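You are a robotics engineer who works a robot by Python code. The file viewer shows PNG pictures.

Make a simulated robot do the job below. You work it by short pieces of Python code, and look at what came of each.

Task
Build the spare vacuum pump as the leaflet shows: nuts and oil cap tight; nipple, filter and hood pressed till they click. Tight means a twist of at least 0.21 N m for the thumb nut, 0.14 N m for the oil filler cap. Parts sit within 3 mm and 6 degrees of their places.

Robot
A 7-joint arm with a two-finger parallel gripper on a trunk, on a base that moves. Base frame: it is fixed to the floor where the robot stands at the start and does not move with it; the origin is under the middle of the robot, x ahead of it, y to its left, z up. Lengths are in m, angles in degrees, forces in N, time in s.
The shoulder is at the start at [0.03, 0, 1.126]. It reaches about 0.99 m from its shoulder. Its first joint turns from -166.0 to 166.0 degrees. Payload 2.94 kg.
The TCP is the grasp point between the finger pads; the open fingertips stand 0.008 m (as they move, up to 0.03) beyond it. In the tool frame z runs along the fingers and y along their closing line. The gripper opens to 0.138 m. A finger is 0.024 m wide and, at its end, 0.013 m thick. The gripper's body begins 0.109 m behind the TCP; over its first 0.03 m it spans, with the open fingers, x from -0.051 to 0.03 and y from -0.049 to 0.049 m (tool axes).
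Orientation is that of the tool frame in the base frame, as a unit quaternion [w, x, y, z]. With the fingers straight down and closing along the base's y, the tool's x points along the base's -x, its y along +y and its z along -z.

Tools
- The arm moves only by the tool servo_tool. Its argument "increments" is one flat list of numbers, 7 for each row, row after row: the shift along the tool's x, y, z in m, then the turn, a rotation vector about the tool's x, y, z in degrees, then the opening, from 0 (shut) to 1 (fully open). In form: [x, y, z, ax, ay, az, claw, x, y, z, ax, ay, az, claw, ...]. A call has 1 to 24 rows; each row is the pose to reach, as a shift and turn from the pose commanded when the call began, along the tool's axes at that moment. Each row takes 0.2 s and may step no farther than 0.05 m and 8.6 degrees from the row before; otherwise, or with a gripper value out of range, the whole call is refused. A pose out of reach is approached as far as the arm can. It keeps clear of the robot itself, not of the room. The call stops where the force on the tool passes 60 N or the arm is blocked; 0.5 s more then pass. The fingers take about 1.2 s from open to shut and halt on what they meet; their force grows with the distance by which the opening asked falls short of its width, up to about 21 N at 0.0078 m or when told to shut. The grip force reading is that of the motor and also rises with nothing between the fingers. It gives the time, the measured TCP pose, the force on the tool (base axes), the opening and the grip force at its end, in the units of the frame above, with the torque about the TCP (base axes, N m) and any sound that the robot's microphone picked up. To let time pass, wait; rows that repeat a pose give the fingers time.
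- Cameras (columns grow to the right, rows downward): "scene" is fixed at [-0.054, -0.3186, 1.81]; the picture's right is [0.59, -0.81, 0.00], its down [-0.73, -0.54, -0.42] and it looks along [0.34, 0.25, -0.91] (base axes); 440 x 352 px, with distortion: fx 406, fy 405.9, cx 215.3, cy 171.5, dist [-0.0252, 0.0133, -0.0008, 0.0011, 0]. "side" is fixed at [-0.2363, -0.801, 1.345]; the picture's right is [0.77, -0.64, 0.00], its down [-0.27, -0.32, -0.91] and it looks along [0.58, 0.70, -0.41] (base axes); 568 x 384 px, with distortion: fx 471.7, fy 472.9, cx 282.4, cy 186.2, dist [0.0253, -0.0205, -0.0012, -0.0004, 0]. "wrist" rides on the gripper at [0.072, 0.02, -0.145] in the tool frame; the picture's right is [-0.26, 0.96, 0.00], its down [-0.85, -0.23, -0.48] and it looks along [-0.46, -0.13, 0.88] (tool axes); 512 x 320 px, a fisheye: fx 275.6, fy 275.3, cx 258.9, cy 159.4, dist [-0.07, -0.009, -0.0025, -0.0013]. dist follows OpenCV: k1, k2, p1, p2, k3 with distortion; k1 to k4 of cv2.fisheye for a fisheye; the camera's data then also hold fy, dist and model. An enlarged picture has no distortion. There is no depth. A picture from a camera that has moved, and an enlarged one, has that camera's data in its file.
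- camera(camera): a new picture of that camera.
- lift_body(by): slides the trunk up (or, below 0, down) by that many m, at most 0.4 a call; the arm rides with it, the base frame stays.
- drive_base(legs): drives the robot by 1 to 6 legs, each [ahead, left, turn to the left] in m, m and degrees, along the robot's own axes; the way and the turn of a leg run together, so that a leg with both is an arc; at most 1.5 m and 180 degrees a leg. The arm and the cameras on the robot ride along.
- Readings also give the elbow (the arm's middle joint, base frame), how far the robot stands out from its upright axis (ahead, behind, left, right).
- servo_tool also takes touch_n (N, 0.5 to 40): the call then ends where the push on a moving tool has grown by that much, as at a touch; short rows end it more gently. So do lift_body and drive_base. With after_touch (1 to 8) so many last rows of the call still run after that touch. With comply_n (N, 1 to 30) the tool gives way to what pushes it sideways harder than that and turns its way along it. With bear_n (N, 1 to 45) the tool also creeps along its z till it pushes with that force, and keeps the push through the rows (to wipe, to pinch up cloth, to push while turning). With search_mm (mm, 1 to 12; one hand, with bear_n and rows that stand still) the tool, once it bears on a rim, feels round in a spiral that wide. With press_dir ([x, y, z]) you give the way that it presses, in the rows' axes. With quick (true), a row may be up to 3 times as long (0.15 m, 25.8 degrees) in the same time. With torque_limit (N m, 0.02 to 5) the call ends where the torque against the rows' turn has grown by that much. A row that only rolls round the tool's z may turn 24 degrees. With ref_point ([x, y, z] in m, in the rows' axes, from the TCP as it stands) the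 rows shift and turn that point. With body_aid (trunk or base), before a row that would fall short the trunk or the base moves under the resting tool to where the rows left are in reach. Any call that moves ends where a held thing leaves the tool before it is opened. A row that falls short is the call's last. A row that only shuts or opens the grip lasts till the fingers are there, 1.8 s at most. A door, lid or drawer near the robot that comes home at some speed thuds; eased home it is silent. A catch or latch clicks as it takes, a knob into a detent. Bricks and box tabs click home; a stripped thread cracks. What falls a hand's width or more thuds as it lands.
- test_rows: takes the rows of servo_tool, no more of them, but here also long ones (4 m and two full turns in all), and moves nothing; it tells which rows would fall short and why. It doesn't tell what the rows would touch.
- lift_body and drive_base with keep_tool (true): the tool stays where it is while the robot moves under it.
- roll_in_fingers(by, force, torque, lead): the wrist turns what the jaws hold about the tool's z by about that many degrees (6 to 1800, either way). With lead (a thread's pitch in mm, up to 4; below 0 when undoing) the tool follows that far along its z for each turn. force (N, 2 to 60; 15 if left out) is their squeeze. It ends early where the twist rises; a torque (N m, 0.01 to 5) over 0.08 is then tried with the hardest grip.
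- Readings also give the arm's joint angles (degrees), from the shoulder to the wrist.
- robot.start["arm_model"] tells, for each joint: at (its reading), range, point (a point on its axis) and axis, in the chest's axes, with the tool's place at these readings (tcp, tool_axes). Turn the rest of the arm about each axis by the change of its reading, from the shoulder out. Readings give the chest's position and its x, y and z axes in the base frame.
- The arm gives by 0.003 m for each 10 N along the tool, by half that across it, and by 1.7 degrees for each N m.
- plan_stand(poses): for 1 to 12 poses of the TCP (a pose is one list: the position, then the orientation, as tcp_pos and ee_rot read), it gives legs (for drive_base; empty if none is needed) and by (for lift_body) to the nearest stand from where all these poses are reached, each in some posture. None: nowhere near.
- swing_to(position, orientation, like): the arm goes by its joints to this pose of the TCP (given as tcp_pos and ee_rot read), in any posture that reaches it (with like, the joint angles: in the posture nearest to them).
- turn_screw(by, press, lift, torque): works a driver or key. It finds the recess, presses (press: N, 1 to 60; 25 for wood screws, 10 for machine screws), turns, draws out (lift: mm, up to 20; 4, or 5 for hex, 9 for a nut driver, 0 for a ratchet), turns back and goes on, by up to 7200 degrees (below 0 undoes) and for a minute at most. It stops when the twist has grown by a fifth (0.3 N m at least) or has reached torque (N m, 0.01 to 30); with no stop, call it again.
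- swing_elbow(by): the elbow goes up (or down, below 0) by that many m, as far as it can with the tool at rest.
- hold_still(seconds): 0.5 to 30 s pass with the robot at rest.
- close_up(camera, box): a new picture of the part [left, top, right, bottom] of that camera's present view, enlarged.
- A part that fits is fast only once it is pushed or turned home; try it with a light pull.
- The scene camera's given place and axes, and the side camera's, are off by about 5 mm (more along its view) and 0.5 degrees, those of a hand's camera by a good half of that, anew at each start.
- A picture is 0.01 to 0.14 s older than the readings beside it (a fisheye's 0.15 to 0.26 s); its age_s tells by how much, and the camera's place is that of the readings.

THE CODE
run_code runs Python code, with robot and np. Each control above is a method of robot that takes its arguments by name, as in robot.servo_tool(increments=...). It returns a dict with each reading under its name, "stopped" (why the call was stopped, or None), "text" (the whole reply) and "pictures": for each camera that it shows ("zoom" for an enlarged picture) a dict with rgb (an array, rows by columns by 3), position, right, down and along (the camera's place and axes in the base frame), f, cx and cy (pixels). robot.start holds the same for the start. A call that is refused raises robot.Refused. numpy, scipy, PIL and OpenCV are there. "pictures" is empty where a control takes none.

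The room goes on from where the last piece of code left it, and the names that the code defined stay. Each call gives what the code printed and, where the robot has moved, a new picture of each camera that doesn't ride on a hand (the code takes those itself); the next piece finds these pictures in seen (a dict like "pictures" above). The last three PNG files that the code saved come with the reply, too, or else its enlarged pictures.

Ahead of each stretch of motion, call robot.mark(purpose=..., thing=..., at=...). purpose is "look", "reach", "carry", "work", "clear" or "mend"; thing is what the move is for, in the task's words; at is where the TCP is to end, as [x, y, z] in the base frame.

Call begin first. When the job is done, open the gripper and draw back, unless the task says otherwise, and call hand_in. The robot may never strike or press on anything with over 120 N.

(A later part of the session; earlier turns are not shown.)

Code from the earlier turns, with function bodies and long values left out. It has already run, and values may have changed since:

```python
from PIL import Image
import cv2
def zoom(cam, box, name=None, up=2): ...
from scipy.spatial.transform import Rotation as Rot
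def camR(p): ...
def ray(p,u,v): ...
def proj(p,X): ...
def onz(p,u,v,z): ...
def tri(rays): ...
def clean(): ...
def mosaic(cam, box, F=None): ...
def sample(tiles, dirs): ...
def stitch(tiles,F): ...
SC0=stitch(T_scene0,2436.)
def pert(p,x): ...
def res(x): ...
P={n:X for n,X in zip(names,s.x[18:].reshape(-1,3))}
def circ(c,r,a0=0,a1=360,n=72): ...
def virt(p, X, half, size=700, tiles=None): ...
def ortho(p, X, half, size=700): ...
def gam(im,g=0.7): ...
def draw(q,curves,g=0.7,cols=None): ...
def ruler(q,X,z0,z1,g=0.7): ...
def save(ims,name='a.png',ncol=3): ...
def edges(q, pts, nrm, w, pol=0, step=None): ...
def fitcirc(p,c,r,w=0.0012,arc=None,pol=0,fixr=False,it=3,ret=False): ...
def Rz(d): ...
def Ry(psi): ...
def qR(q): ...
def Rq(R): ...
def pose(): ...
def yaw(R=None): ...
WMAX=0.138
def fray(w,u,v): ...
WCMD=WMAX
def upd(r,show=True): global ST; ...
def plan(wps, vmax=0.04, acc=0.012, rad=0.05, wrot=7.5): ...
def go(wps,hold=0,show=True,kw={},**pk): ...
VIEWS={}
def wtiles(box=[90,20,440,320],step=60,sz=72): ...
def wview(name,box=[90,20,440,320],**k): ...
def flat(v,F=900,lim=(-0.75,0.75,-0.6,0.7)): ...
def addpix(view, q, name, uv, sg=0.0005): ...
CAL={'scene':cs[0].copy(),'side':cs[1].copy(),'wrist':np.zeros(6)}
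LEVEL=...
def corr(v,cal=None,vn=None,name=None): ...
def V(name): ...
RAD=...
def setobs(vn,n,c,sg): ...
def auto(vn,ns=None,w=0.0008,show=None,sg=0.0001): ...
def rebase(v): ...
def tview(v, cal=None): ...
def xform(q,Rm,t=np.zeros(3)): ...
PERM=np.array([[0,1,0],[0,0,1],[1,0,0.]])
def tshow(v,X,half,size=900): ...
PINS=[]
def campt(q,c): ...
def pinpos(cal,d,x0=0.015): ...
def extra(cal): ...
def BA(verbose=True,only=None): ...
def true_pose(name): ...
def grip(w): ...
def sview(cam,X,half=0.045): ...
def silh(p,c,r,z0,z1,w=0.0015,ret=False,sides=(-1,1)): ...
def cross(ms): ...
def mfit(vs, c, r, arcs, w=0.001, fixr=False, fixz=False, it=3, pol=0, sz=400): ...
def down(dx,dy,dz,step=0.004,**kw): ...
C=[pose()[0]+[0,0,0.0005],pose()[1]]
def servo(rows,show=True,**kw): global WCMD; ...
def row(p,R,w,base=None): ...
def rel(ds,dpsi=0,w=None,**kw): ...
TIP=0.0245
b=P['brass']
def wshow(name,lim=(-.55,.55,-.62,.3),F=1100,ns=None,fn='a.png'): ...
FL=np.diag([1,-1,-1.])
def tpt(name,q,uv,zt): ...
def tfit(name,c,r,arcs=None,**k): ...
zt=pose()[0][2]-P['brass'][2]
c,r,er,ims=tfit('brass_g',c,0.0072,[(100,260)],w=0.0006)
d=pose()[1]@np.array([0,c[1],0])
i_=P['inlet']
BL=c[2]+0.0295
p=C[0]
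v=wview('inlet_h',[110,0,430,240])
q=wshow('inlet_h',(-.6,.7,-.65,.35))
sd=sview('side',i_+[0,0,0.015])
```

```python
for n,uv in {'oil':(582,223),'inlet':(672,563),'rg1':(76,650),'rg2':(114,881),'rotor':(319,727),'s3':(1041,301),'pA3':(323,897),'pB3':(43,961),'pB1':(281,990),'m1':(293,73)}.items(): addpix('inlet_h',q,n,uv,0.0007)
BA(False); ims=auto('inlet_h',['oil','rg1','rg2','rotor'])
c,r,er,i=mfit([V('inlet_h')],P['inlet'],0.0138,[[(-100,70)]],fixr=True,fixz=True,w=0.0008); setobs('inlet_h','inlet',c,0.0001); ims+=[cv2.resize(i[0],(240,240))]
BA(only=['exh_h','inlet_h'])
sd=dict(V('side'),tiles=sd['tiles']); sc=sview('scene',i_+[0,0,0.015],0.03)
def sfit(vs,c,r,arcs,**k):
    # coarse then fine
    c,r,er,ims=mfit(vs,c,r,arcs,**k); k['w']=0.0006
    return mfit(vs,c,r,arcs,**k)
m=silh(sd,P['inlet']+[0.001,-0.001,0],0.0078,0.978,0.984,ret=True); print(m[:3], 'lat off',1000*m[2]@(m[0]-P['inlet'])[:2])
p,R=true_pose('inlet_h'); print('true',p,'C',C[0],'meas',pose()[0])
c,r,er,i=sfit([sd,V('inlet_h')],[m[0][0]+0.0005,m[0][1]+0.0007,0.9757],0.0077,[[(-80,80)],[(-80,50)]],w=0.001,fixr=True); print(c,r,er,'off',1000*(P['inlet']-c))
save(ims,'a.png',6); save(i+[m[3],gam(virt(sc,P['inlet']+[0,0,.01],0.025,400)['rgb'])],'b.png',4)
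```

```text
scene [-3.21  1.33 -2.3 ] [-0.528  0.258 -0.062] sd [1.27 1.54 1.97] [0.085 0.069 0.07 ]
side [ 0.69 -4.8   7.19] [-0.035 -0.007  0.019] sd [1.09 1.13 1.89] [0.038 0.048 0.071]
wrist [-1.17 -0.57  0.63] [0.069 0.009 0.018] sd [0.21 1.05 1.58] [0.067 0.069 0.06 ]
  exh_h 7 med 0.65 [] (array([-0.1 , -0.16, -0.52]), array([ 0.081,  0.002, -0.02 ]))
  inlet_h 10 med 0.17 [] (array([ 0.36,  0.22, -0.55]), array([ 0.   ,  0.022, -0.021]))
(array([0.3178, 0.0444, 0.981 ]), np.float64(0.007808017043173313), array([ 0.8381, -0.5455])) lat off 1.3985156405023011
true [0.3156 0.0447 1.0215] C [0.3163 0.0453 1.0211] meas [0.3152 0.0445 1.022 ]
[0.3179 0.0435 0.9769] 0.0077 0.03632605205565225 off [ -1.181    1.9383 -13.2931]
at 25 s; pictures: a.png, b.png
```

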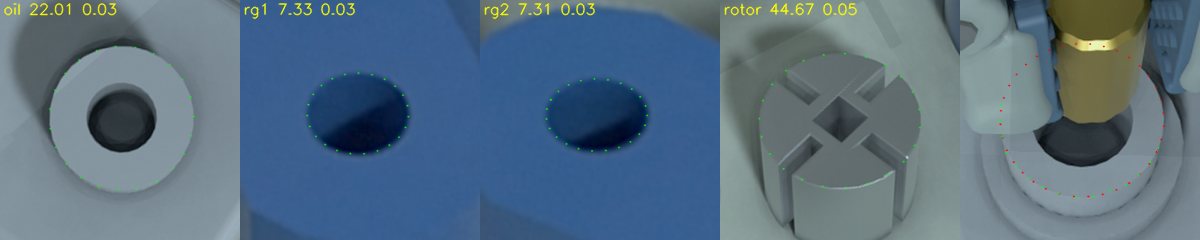

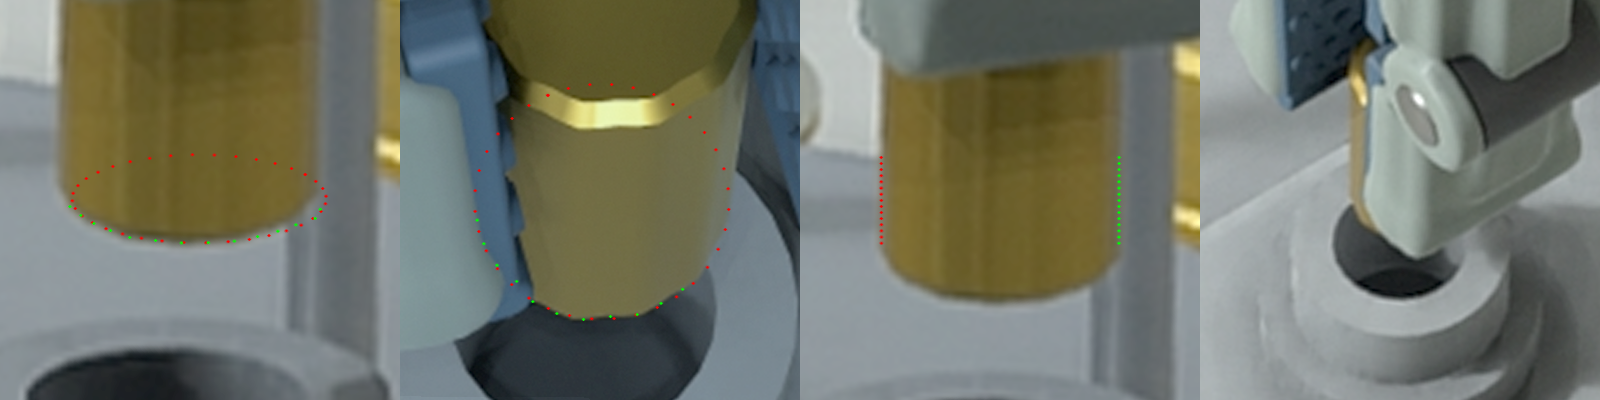

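```python
qq=dict(V('inlet_h'),**{k:q[k] for k in ('f','cx','cy')})
top=onz(qq,664,668,1.0062); print(top)
c,r,er,i=mfit([V('inlet_h')],top,0.0076,[[(70,290)]],w=0.0006,fixz=True); print(c,r,er)
m1=silh(V('inlet_h'),c,0.0078,0.995,1.003,w=0.0008,ret=True,sides=(1,)); m2=silh(sc,c,0.0078,0.985,0.997,w=0.001,ret=True,sides=(-1,))
print(m1[:3],m2[:3]); x,rs=cross([m,m1,m2]); print(x,rs, P['inlet'])
save(i+[m1[3],m2[3]],'a.png')
```

```text
[0.3174 0.0432 1.0062]
[0.3176 0.0429 1.0062] 0.0075866516005406795 0.2037109531993174
(array([0.3178, 0.0432, 0.999 ]), 0.0078, array([-0.4352, -0.9003])) (array([0.3172, 0.0434, 0.991 ]), 0.0078, array([ 0.6939, -0.7201]))
[0.3172 0.0435] [ 0.  0. -0.] [0.3168 0.0454 0.9636]
at 25 s; pictures: a.png
```

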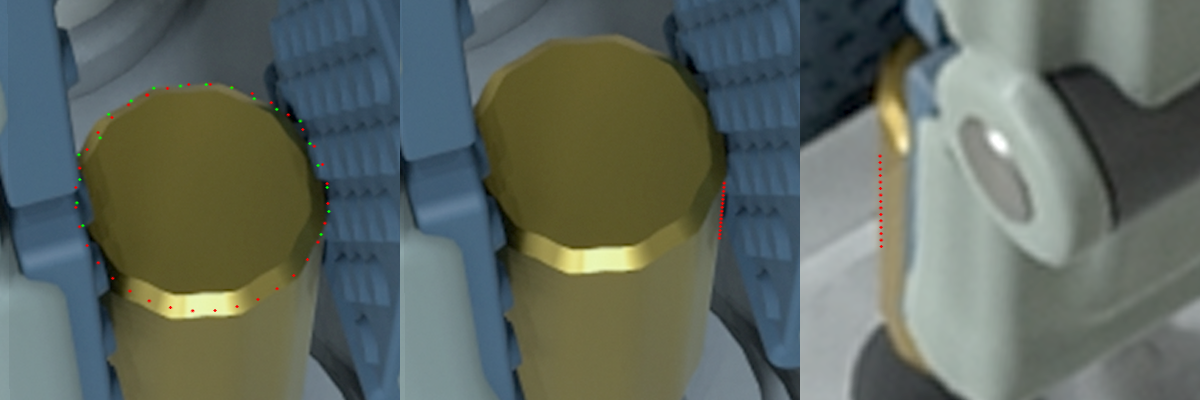

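```python
robot.mark(purpose='carry',thing='brass strainer',at=[0.3155,0.0466,0.995])
r=down(-0.0004,0.0019,-0.031,touch_n=3)
sd=sview('side',i_+[0,0,0.005]); Image.fromarray(gam(virt(sd,i_+[0,0,0.005],0.04,800)['rgb'])).save('b.png')
tf=xform(tview(VIEWS['inlet_h']),PERM); qq=dict(tf,**{k:q[k] for k in ('f','cx','cy')})
for uv in [(487,708),(797,632),(425,895),(853,797)]:
    c=onz(qq,*uv,0.015); c2,r,e_=fitcirc(tf,c,0.0038,w=0.0006); print(c2*1000,r*1000,e_)
```

```text
t=27.1 [0.3157 0.0482 0.9904] yaw -10.55 tilt [-0.14 -0.22] w 0.0155 gf 20.7 F [-0.6, 0.1, -1.3] M [-0.02, 0.0, 0.01] j7 13.3 | None ["joints allow a turn about the tool's z of: [210.0, -190.0]"]
   meas-cmd [-0.2   1.03  0.26] [-0.15  0.09 -0.04]
[-20.0461 -19.8618  15.    ] 4.184677408351952 0.10956915911818191
[ 20.3091 -19.9149  15.    ] 4.174714316935052 0.10999588908555379
[-20.9151 -58.1616  15.    ] 4.110088595626955 0.08744523634641951
[ 21.2705 -58.1598  15.    ] 4.086545329897624 0.06308510741685912
at 27 s; pictures: scene, side, b.png
```

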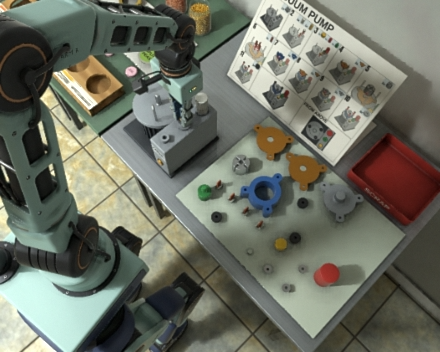

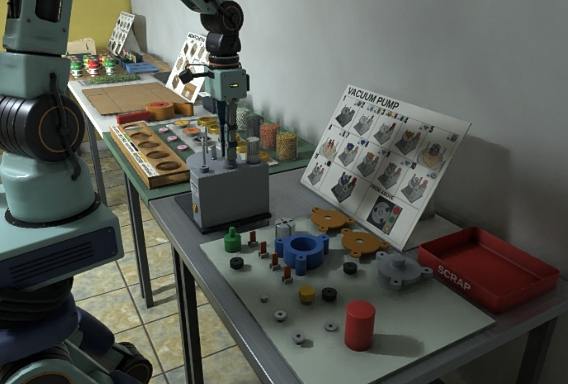

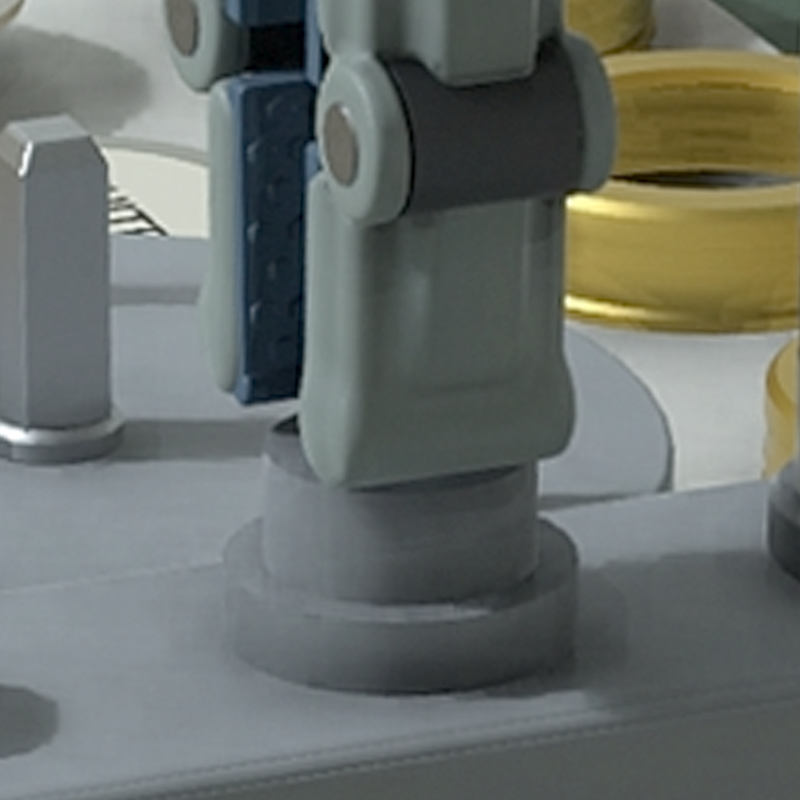

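```python
qv=tshow(VIEWS['inlet_h'],[0,0,0.015],0.022,1200)
wd=0.0155/2
cur=[np.array([[x,s*wd,z] for z in np.linspace(-0.010,0.0245,34) for x in (-.0115,.0115)]+[[x,s*wd,z] for x in np.linspace(-0.0115,0.0115,25) for z in (-.010,.0245)]) for s in (-1,1)]
cur+=[circ([-0.002,0,0.0163],0.0078),circ([-0.002,0,0.044],0.0078)]
Image.fromarray(draw(qv,cur)).save('b.png')
print(qq['position'],tview(VIEWS['inlet_h'])['position'])
```

```text
[ 0.0187 -0.144   0.0728] [ 0.0728  0.0187 -0.144 ]
at 27 s; pictures: b.png
```

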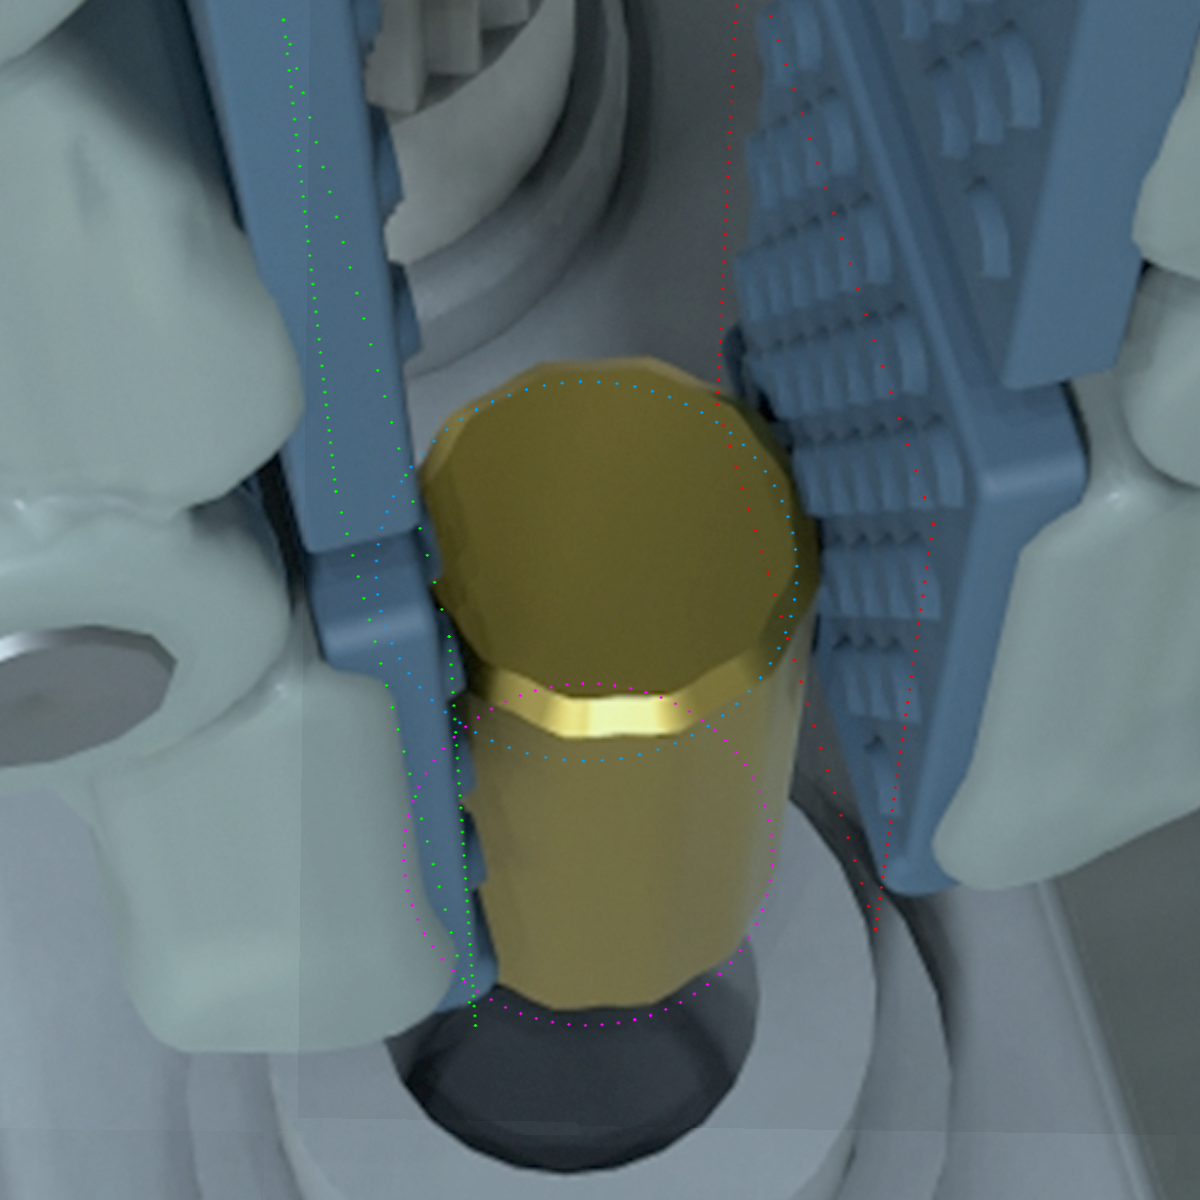

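```python
def side_ortho(name,x0,yh=0.045,z0=-0.065,z1=0.03,pp=12000):
    tv=tview(VIEWS[name]); Y,Z=np.meshgrid(np.arange(-yh,yh,1/pp),np.arange(z0,z1,1/pp))
    W=np.dstack([np.full_like(Y,x0),Y,Z]); im=gam(np.clip(sample(tv['tiles'],(W-tv['position'])@camR(tv)),0,255).astype(np.uint8)).copy()
    for y in np.arange(-40,41,5):
        u=int(round((y/1000+yh)*pp)); 
        if 0<=u<im.shape[1]: im[::6,u]=(255,0,0) if y else (255,255,0); cv2.putText(im,str(y),(u-8,12),0,0.4,(255,255,0),1,cv2.LINE_AA)
    for z_ in np.arange(-60,30,5):
        v_=int(round((z_/1000-z0)*pp)); 
        if 0<=v_<im.shape[0]: im[v_,::6]=(255,0,0); cv2.putText(im,str(z_),(0,v_),0,0.4,(255,255,0),1,cv2.LINE_AA)
    return im
save([side_ortho('filter_g',0.0115),side_ortho('inlet_h',0.0115,yh=0.03)],'a.png',2)
```

```text
at 27 s; pictures: a.png
```

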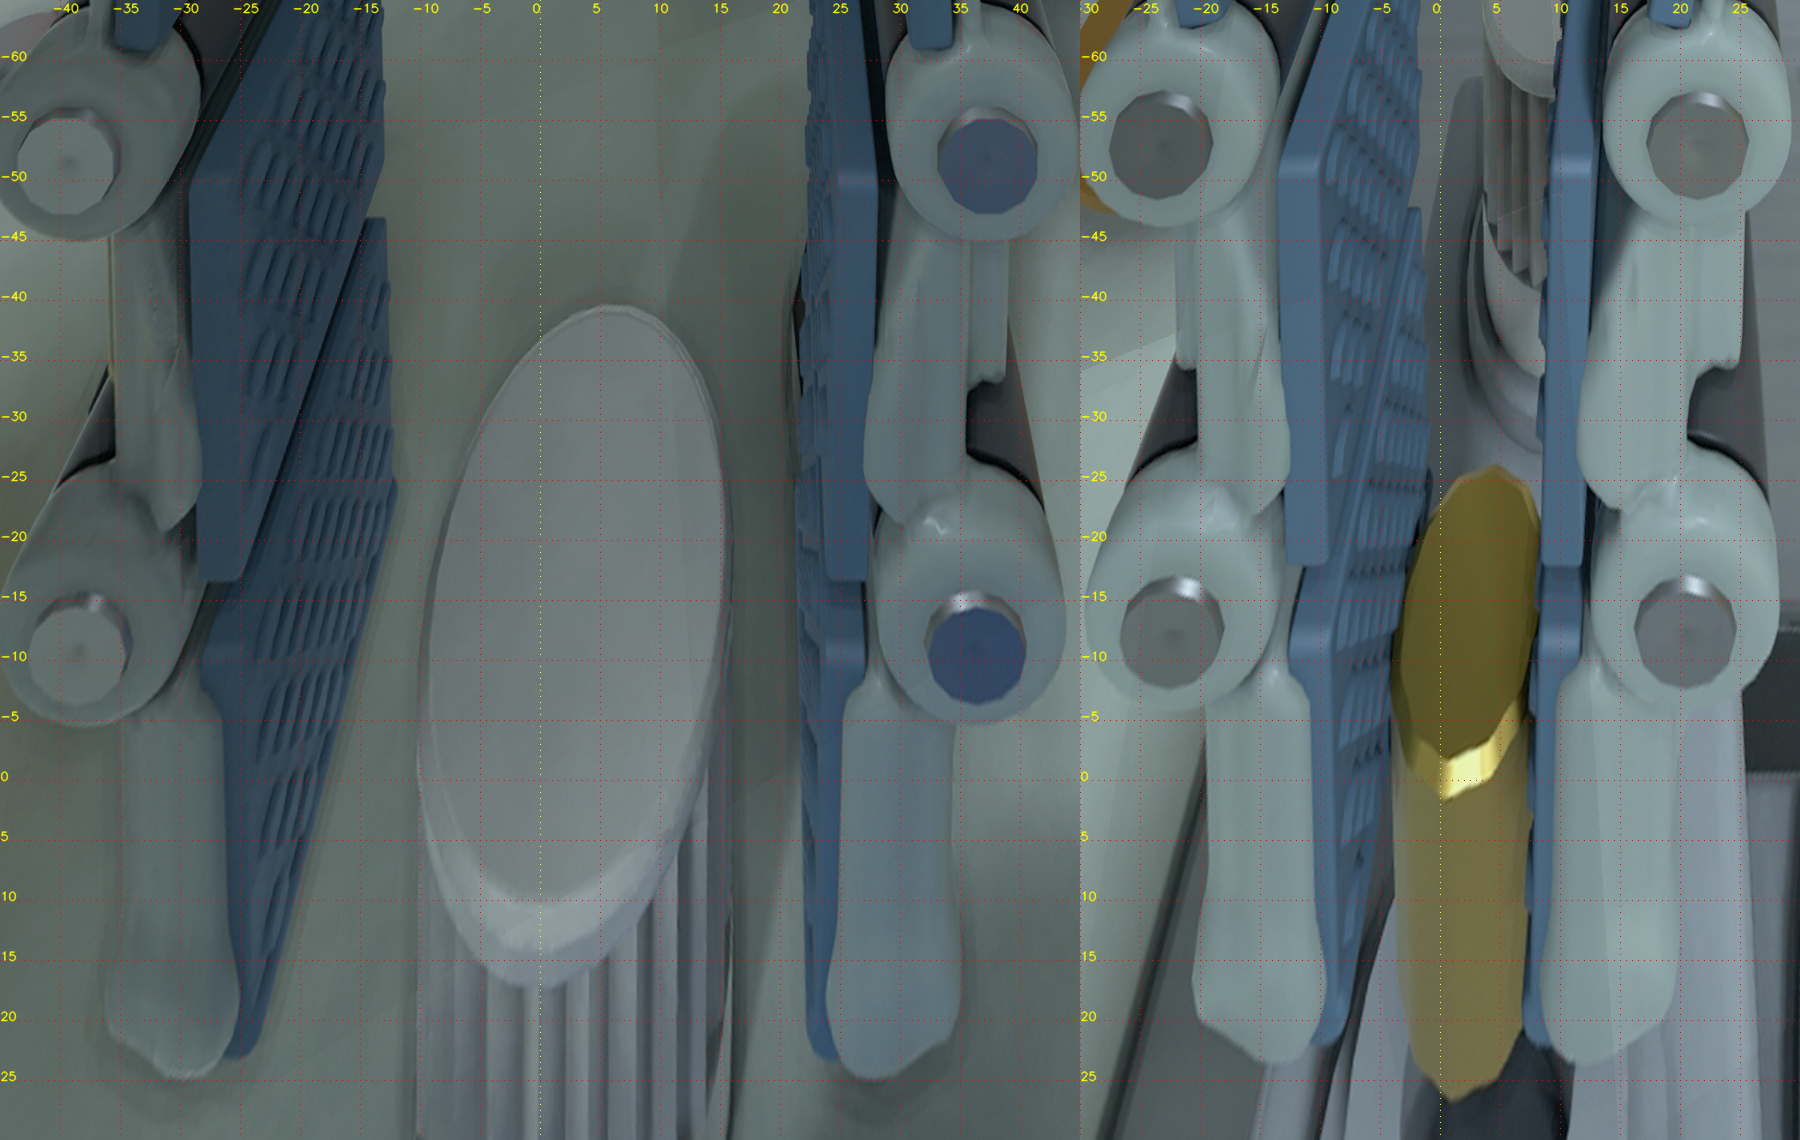

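```python
def extra(cal):
    r=[]
    for a,b,w_ in PINS:
        A,B=pinpos(cal,a,0.012),pinpos(cal,b,0.012); r+=[(A[1]+B[1])/2/0.0002,(A[2]-B[2])/0.0003]
    return np.array(r)
BA(only=['filter_g','filter_h','exh_h','inlet_h'])
robot.mark(purpose='clear',thing='brass strainer',at=[0.316,0.047,1.05])
grip(0.028)
b=P['cap']; print(b); zc=b[2]-0.016+TIP
robot.mark(purpose='reach',thing='oil filler cap',at=[b[0],b[1],zc])
p=C[0]
go([([p[0],p[1],1.05],-10.5,0.028),([0.29,-0.08,1.04],None,None),([b[0],b[1],0.92],-10.5,0.04),([b[0],b[1],zc],-10.5,0.04)],rad=0.04)
v=wview('cap_g',[110,0,430,240]); rebase(v); q=wshow('cap_g',(-.6,.7,-.65,.35))
sd=sview('side',i_+[0,0,0.005]); Image.fromarray(ruler(virt(sd,i_+[0,0,0.005],0.03,600),P['inlet'],0.95,0.985)).save('b.png')
```

```text
scene [-3.04  1.95 -1.79] [-0.546  0.25  -0.062] sd [1.27 1.54 1.97] [0.085 0.069 0.069]
side [ 0.77 -4.94  7.39] [-0.044 -0.01   0.022] sd [1.09 1.13 1.89] [0.038 0.048 0.07 ]
wrist [-0.28 -0.69  0.7 ] [0.059 0.008 0.016] sd [0.21 1.05 1.58] [0.067 0.069 0.059]
  filter_g 7 med 0.03 [] (array([0.69, 0.67, 0.89]), array([-0.031,  0.001,  0.085]))
  filter_h 15 med 0.06 [] (array([-1.21,  0.08, -0.04]), array([0.063, 0.052, 0.06 ]))
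  exh_h 7 med 0.66 [] (array([ 0.14, -0.27, -0.5 ]), array([ 0.08 , -0.003, -0.017]))
  inlet_h 10 med 0.17 [] (array([ 0.55,  0.11, -0.53]), array([ 0.001,  0.02 , -0.017]))
t=27.7 [0.3157 0.0482 0.9902] yaw -10.55 tilt [-0.14 -0.22] w 0.0283 gf 0.1 F [-0.2, -0.1, -0.4] M [0.01, 0.0, 0.01] j7 13.2 | None ['mean force: [0.48, 0.09, 0.03]', "joints allow a turn about the tool's z of: [210.0, -190.0]"]
[ 0.2387 -0.3045  0.8361]
t=31.4 [ 0.2403 -0.3047  0.8438] yaw -10.44 tilt [0.02 0.23] w 0.0395 gf 0.0 F [0.3, -0.4, 0.4] M [-0.03, 0.0, -0.01] j7 -56.8 | None ["joints allow a turn about the tool's z of: [260.0, -190.0]"]
   meas-cmd [ 1.64 -0.21 -0.76] [ 0.23 -0.02  0.06]
given-vs-tcp [-1.53  0.5   1.5 ] [0.128 0.11  0.169]
at 31 s; pictures: scene, side, a.png, b.png
```

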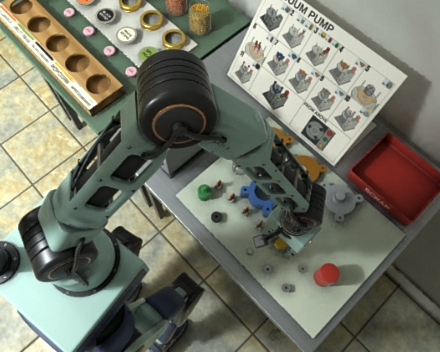

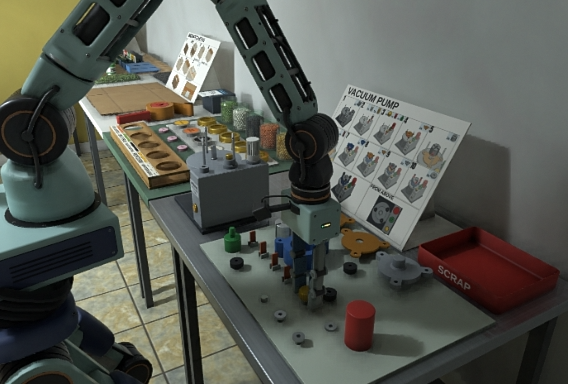

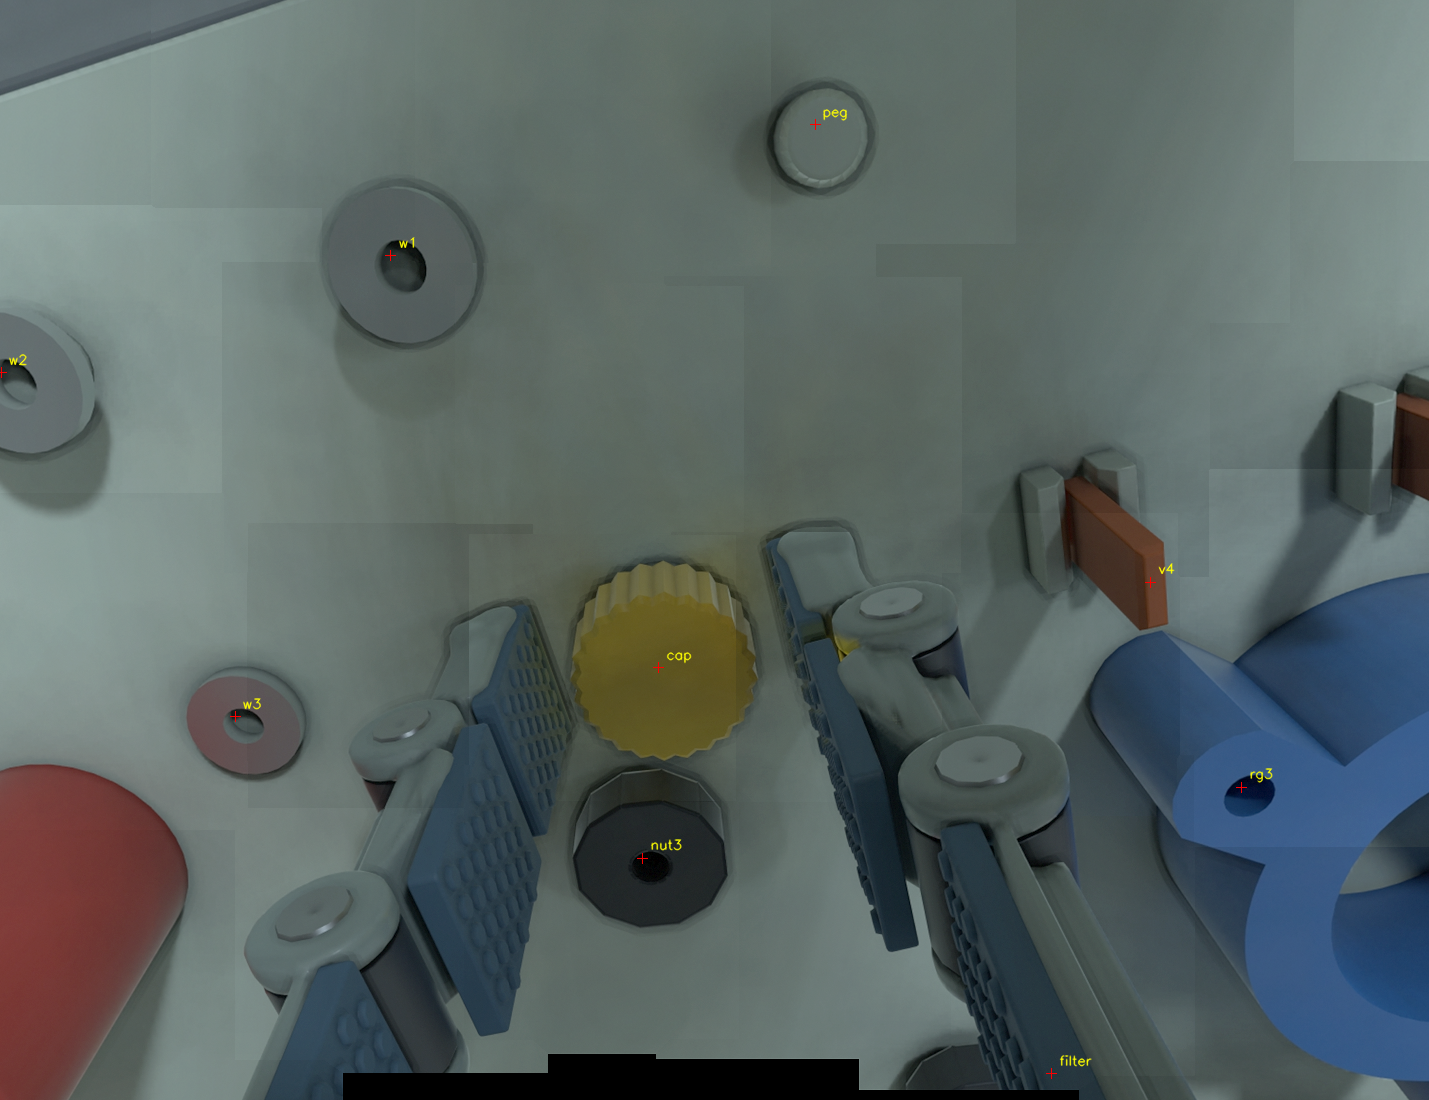

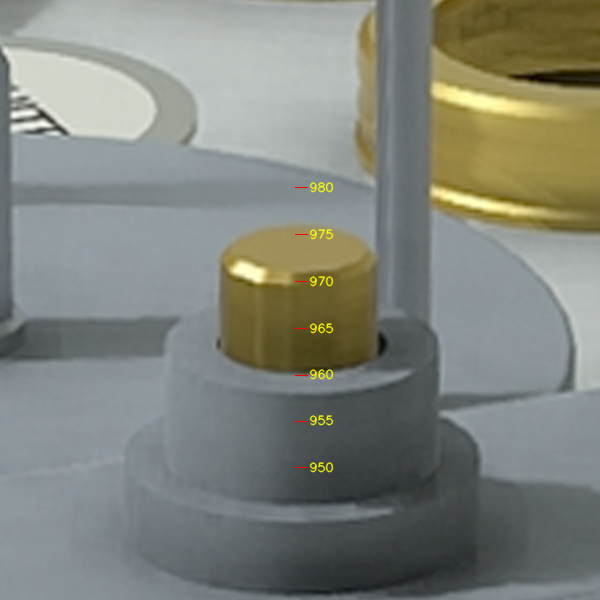

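```python
def loc(name,q,pts,autos=None,sg=0.0007,fn='c.png'):
    for n,uv in pts.items(): addpix(name,q,n,uv,sg)
    BA(False); ims=auto(name,autos if autos is not None else [n for n in pts if n in RAD]); BA(only=[name])
    if ims and fn: save(ims,fn,8)
    p,R=true_pose(name); print('true',p,'yaw %.2f'%yaw(R),'tilt',np.degrees(R[:2,2]),'true-C',np.round(1000*(p-C[0]),2),np.round(np.degrees(Rot.from_matrix(R@C[1].T).as_rotvec()),2))
    return p,R
def intool(name,X):
    p,R=true_pose(name); return R.T@(np.array(X)-p)
loc('cap_g',q,{'w1':(402,265),'w2':(17,383),'w3':(243,725),'nut3':(650,866),'rg3':(1249,796),'peg':(820,133),'cap':(664,676),'v4':(1153,590)})
c,r,er,ims=mfit([V('cap_g'),V('filter_h'),V('scene'),V('side')],P['cap'],0.0135,[None]*4,w=0.0008); print(c,r,er); save(ims,'b.png',4)
print(1000*intool('cap_g',c),1000*intool('cap_g',P['cap'])); CAPC=c
```

```text
scene [-3.35  2.45 -2.07] [-0.559  0.215 -0.009] sd [1.25 1.52 1.96] [0.083 0.067 0.065]
side [ 1.33 -4.76  7.4 ] [-0.045 -0.03   0.078] sd [1.05 1.05 1.88] [0.038 0.047 0.065]
wrist [-0.42 -1.23  0.34] [0.046 0.074 0.   ] sd [0.21 1.02 1.57] [0.065 0.065 0.057]
  cap_g 8 med 0.11 [] (array([-1.23, -0.42, -0.36]), array([ 0.091,  0.012, -0.014]))
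true [ 0.2391 -0.3051  0.8434] yaw -10.46 tilt [0.0088 0.3191] true-C [-0.16 -0.55 -0.86] [ 0.25 -0.    0.03]
[ 0.2388 -0.3043  0.8364] 0.01395046595702928 0.07940966916103225
[0.4165 0.6697 7.0259] [0.5039 0.9668 7.2106]
at 31 s; pictures: c.png, b.png
```

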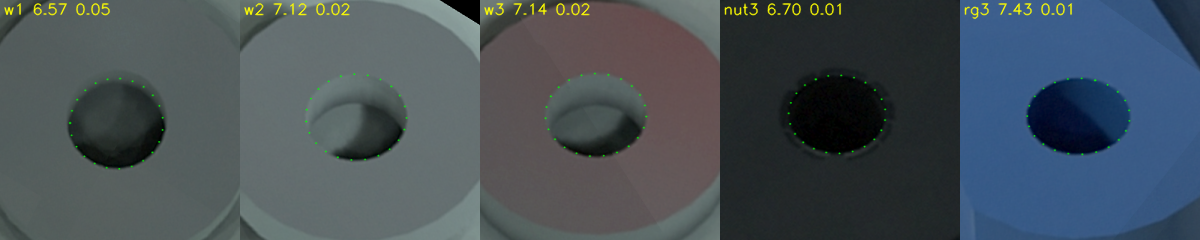

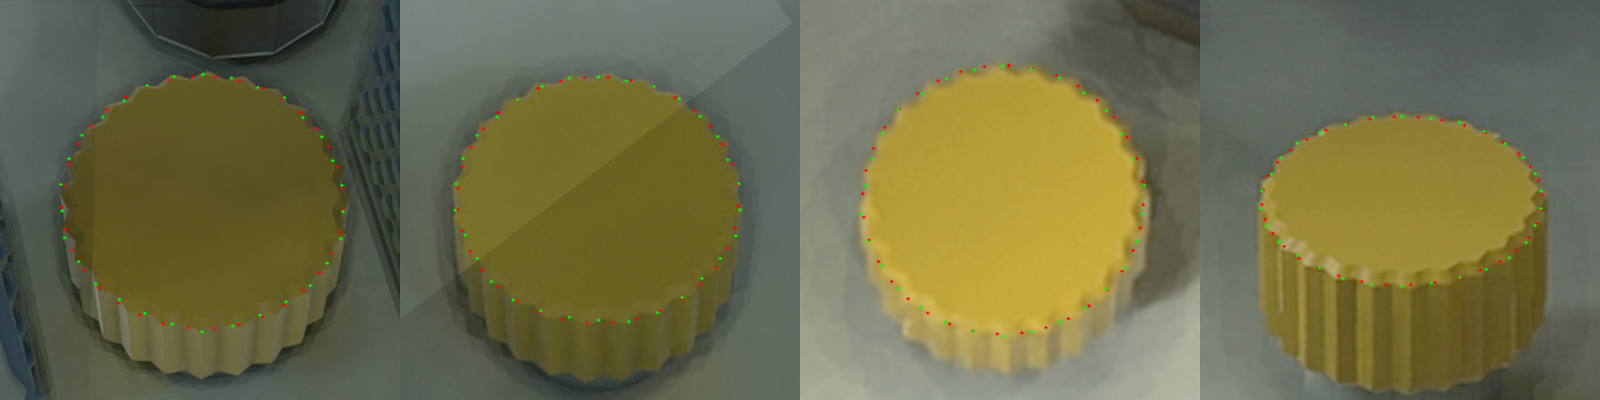

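```python
def syncC(name,g=0.7):
    p,R=true_pose(name); C[0]=C[0]+g*(p-C[0]); C[1]=Rot.from_rotvec(g*Rot.from_matrix(R@C[1].T).as_rotvec()).as_matrix()@C[1]
syncC('cap_g')
grip(0)
o=P['oil']; p=C[0]
robot.mark(purpose='carry',thing='oil filler cap',at=[o[0],o[1],0.998])
go([([p[0],p[1],0.94],-10.5,0),([o[0]-0.002,o[1]-0.08,1.03],None,0),([o[0],o[1],1.025],-10.5,0),([o[0],o[1],0.997],-10.5,0)],rad=0.05)
v=wview('oil_h',[110,0,470,240]); rebase(v); q=wshow('oil_h',(-.6,.9,-.65,.35))
sd=sview('side',o+[0,0,0.015]); Image.fromarray(ruler(virt(sd,o+[0,0,0.015],0.03,800),P['oil'],0.95,0.995)).save('b.png')
```

```text
t=32.1 [ 0.2404 -0.3047  0.8438] yaw -10.44 tilt [0.02 0.23] w 0.0277 gf 21.2 F [-0.5, 0.2, 0.1] M [0.02, 0.02, 0.03] j7 -56.8 | None ['mean force: [0.19, 0.02, 0.05]', "joints allow a turn about the tool's z of: [260.0, -190.0]"]
t=35.7 [0.2545 0.0596 0.995 ] yaw -10.55 tilt [-0.04 -0.46] w 0.0277 gf 20.8 F [0.0, 0.1, 0.2] M [0.01, -0.02, 0.01] j7 20.3 | None ["joints allow a turn about the tool's z of: [150.0, -190.0]"]
   meas-cmd [-1.65  1.62 -2.  ] [-0.46  0.04 -0.05]
given-vs-tcp [ 0.04 -0.56  0.82] [0.089 0.119 0.231]
at 36 s; pictures: scene, side, a.png, b.png
```

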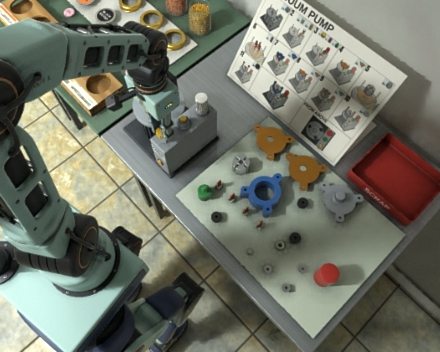

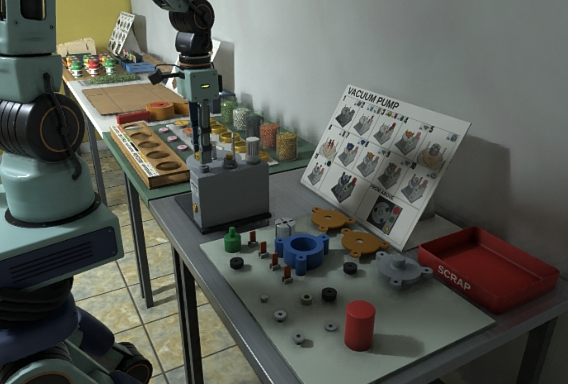

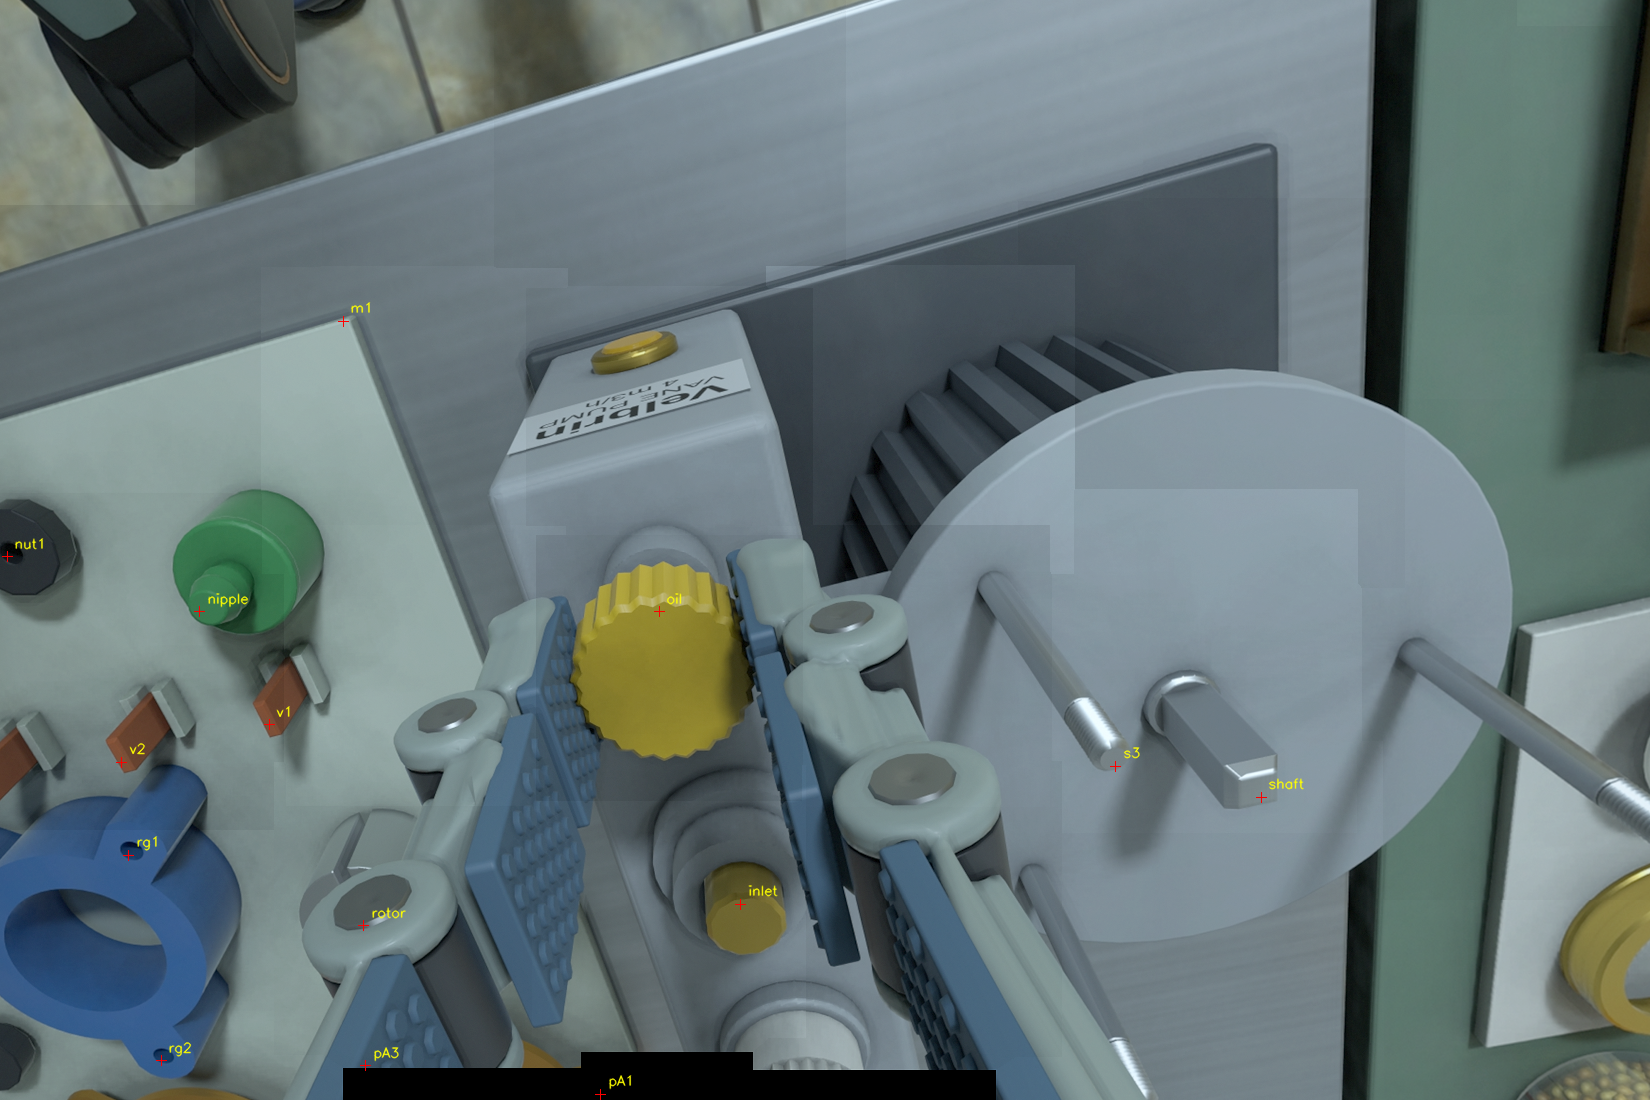

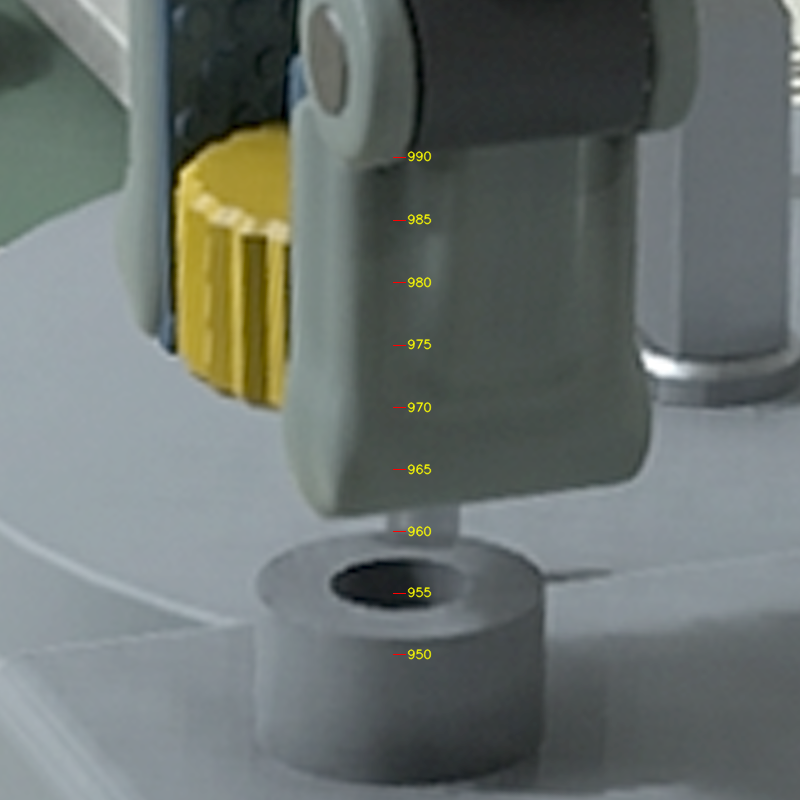

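```python
loc('oil_h',q,{'rg1':(131,850),'rg2':(163,1056),'m1':(353,316),'nut1':(11,552),'s3':(1111,760)},autos=['rg1','rg2'])
# flange and stud feet
FLG=np.array([0.3345,0.1445,0.9345])
qi=flat(VIEWS['inlet_h'],1100,(-.6,.7,-.65,.35)); qi.update({k:V('inlet_h')[k] for k in ('position','right','down','along')})
qo=dict(q); qo.update({k:V('oil_h')[k] for k in ('position','right','down','along')})
scq=pert(SC0,CAL['scene'])
for nm,a,b,c_ in [('f1',(1372,327),(1415,655),(166,163)),('f2',(984,596),(1033,880),(360,232)),('f3',(937,250),(995,587),(222,335)),('fsh',(1137,390),(1183,708),(238,234))]:
    X,er=tri([ray(qi,*a),ray(qo,*b),ray(scq,*c_)]); print(nm,X,np.round(np.array(er)*1000,2)); P[nm]=X
c,r,er,ims=mfit([V('scene'),V('inlet_h'),V('oil_h')],[P['fsh'][0],P['fsh'][1]-0.002,P['f1'][2]],0.064,[[(90,260)],[(-60,130),(190,280)],[(60,130),(200,290)]],w=0.004,sz=700,it=4); print(c,r,er); save(ims,'b.png')
```

```text
scene [-3.28  2.51 -1.97] [-0.56   0.228 -0.01 ] sd [1.23 1.51 1.95] [0.083 0.067 0.063]
side [ 1.23 -4.88  7.38] [-0.044 -0.018  0.078] sd [1.02 1.03 1.88] [0.037 0.047 0.063]
wrist [-0.39 -1.28  0.36] [ 0.042  0.059 -0.012] sd [0.2  1.01 1.57] [0.061 0.063 0.056]
  oil_h 5 med 0.13 [] (array([ 0.2 , -0.44,  0.83]), array([-0.091, -0.002,  0.052]))
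true [0.2547 0.0592 0.9958] yaw -10.50 tilt [-0.0395 -0.5476] true-C [-0.88  0.61 -0.47] [-0.41  0.03  0.01]
f1 [0.344  0.1913 0.9301] [0.44 0.5  0.07]
f2 [0.3663 0.1021 0.9297] [0.35 0.22 0.29]
f3 [0.2916 0.1167 0.9295] [0.28 0.35 0.09]
fsh [0.3361 0.145  0.9281] [1.1  0.73 1.18]
[0.3349 0.1446 0.9274] 0.06752804315189373 0.27562218850276166
at 36 s; pictures: c.png
```

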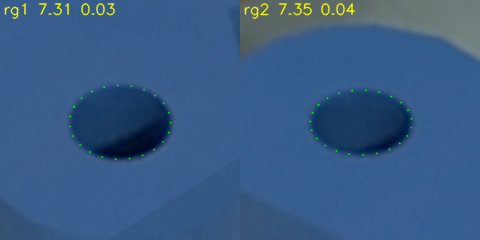

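```python
def save(ims,name='a.png',ncol=3):
    rows=[]
    for i in range(0,len(ims),ncol):
        row_=list(ims[i:i+ncol])
        while len(row_)<min(ncol,len(ims)): row_.append(np.zeros_like(row_[0]))
        rows.append(np.hstack(row_))
    im=Image.fromarray(np.vstack(rows)); k=1990/max(im.size)
    if k<1: im=im.resize((int(im.width*k),int(im.height*k)),Image.LANCZOS)
    im.save(name)
def foot(vn,n,r=0.003,w=0.0008,zs=(0.003,0.012),sg=0.00012,setit=True,v=None):
    v=v or V(vn); c=P[n].copy()
    cc,rr,lat=silh(v,c,r,c[2]+zs[0],c[2]+zs[1],w=w); c[:2]=cc[:2]
    q_=virt(v,c+[0,0,0.003],0.009,240); d=(v['position']-c)[:2]; d/=np.linalg.norm(d)
    for ww in (w*1.5,0.0005):
        a=np.arctan2(d[1],d[0])+np.radians(np.linspace(-45,45,13)); N=np.c_[np.cos(a),np.sin(a),0*a]
        t,st=edges(q_,c+r*N,np.tile(np.r_[d,0],(13,1)),ww); c[:2]+=d*np.median(t)
    ok=abs(rr-r)<0.00025
    if ok and setit: setobs(vn,n,c,sg)
    im=draw(q_,[circ(c,r,n=19),circ(c+[0,0,.008],r,n=19)],cols=[(0,255,0) if ok else (255,0,0)]); cv2.putText(im,'%s %s %.2f'%(vn,n,2000*rr),(3,14),0,0.45,(255,255,0),1,cv2.LINE_AA)
    return im
ZF=0.9293
for n in ('f1','f2','f3'): P[n][2]=ZF
LEVEL.append(['f1','f2','f3'])
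for rep in range(2):
    ims=[]
    for vn,ns in [('scene',['f1','f2','f3']),('side',['f1']),('exh_h',['f2']),('inlet_h',['f1','f2','f3']),('oil_h',['f1','f3'])]:
        for n in ns: ims.append(foot(vn,n))
    BA(rep==1,only=['scene','side','exh_h','inlet_h','oil_h'])
save(ims,'a.png',5); print([P[n] for n in ('f1','f2','f3','s1','s2','s3')])
c,r,er,ims=mfit([V('scene'),V('inlet_h'),V('oil_h')],[0.3349,0.1446,0.928],0.0675,[[(90,260)],[(60,130),(190,280)],[(60,130),(200,290)]],w=0.0015,sz=650,it=4); print(c,r,er); save(ims,'b.png')
```

```text
scene [-3.61  2.04 -2.19] [-0.536  0.205  0.   ] sd [1.16 1.28 1.93] [0.069 0.063 0.062]
side [ 1.19 -4.74  7.32] [-0.049 -0.028  0.076] sd [1.   1.01 1.87] [0.035 0.046 0.062]
wrist [-0.41 -1.26  0.3 ] [ 0.042  0.069 -0.008] sd [0.2  1.01 1.57] [0.06  0.062 0.055]
  scene 44 med 0.08 [('m1', 3.15)] 
  side 42 med 0.06 [] 
  exh_h 8 med 0.44 [] (array([ 0.3 , -0.07, -1.23]), array([ 0.013, -0.026,  0.02 ]))
  inlet_h 13 med 0.05 [] (array([ 0.69,  0.29, -0.52]), array([ 0.018, -0.029, -0.023]))
  oil_h 7 med 0.05 [] (array([ 0.23, -0.18,  1.62]), array([-0.015,  0.01 ,  0.003]))
[array([0.3442, 0.192 , 0.9286]), array([0.3663, 0.1026, 0.9285]), array([0.2915, 0.1166, 0.9286]), array([0.344 , 0.1916, 0.9981]), array([0.3662, 0.1023, 0.9981]), array([0.2917, 0.1166, 0.9981])]
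[0.3351 0.1449 0.9284] 0.06746826959554685 0.03446636966439288
at 36 s; pictures: a.png, b.png
```

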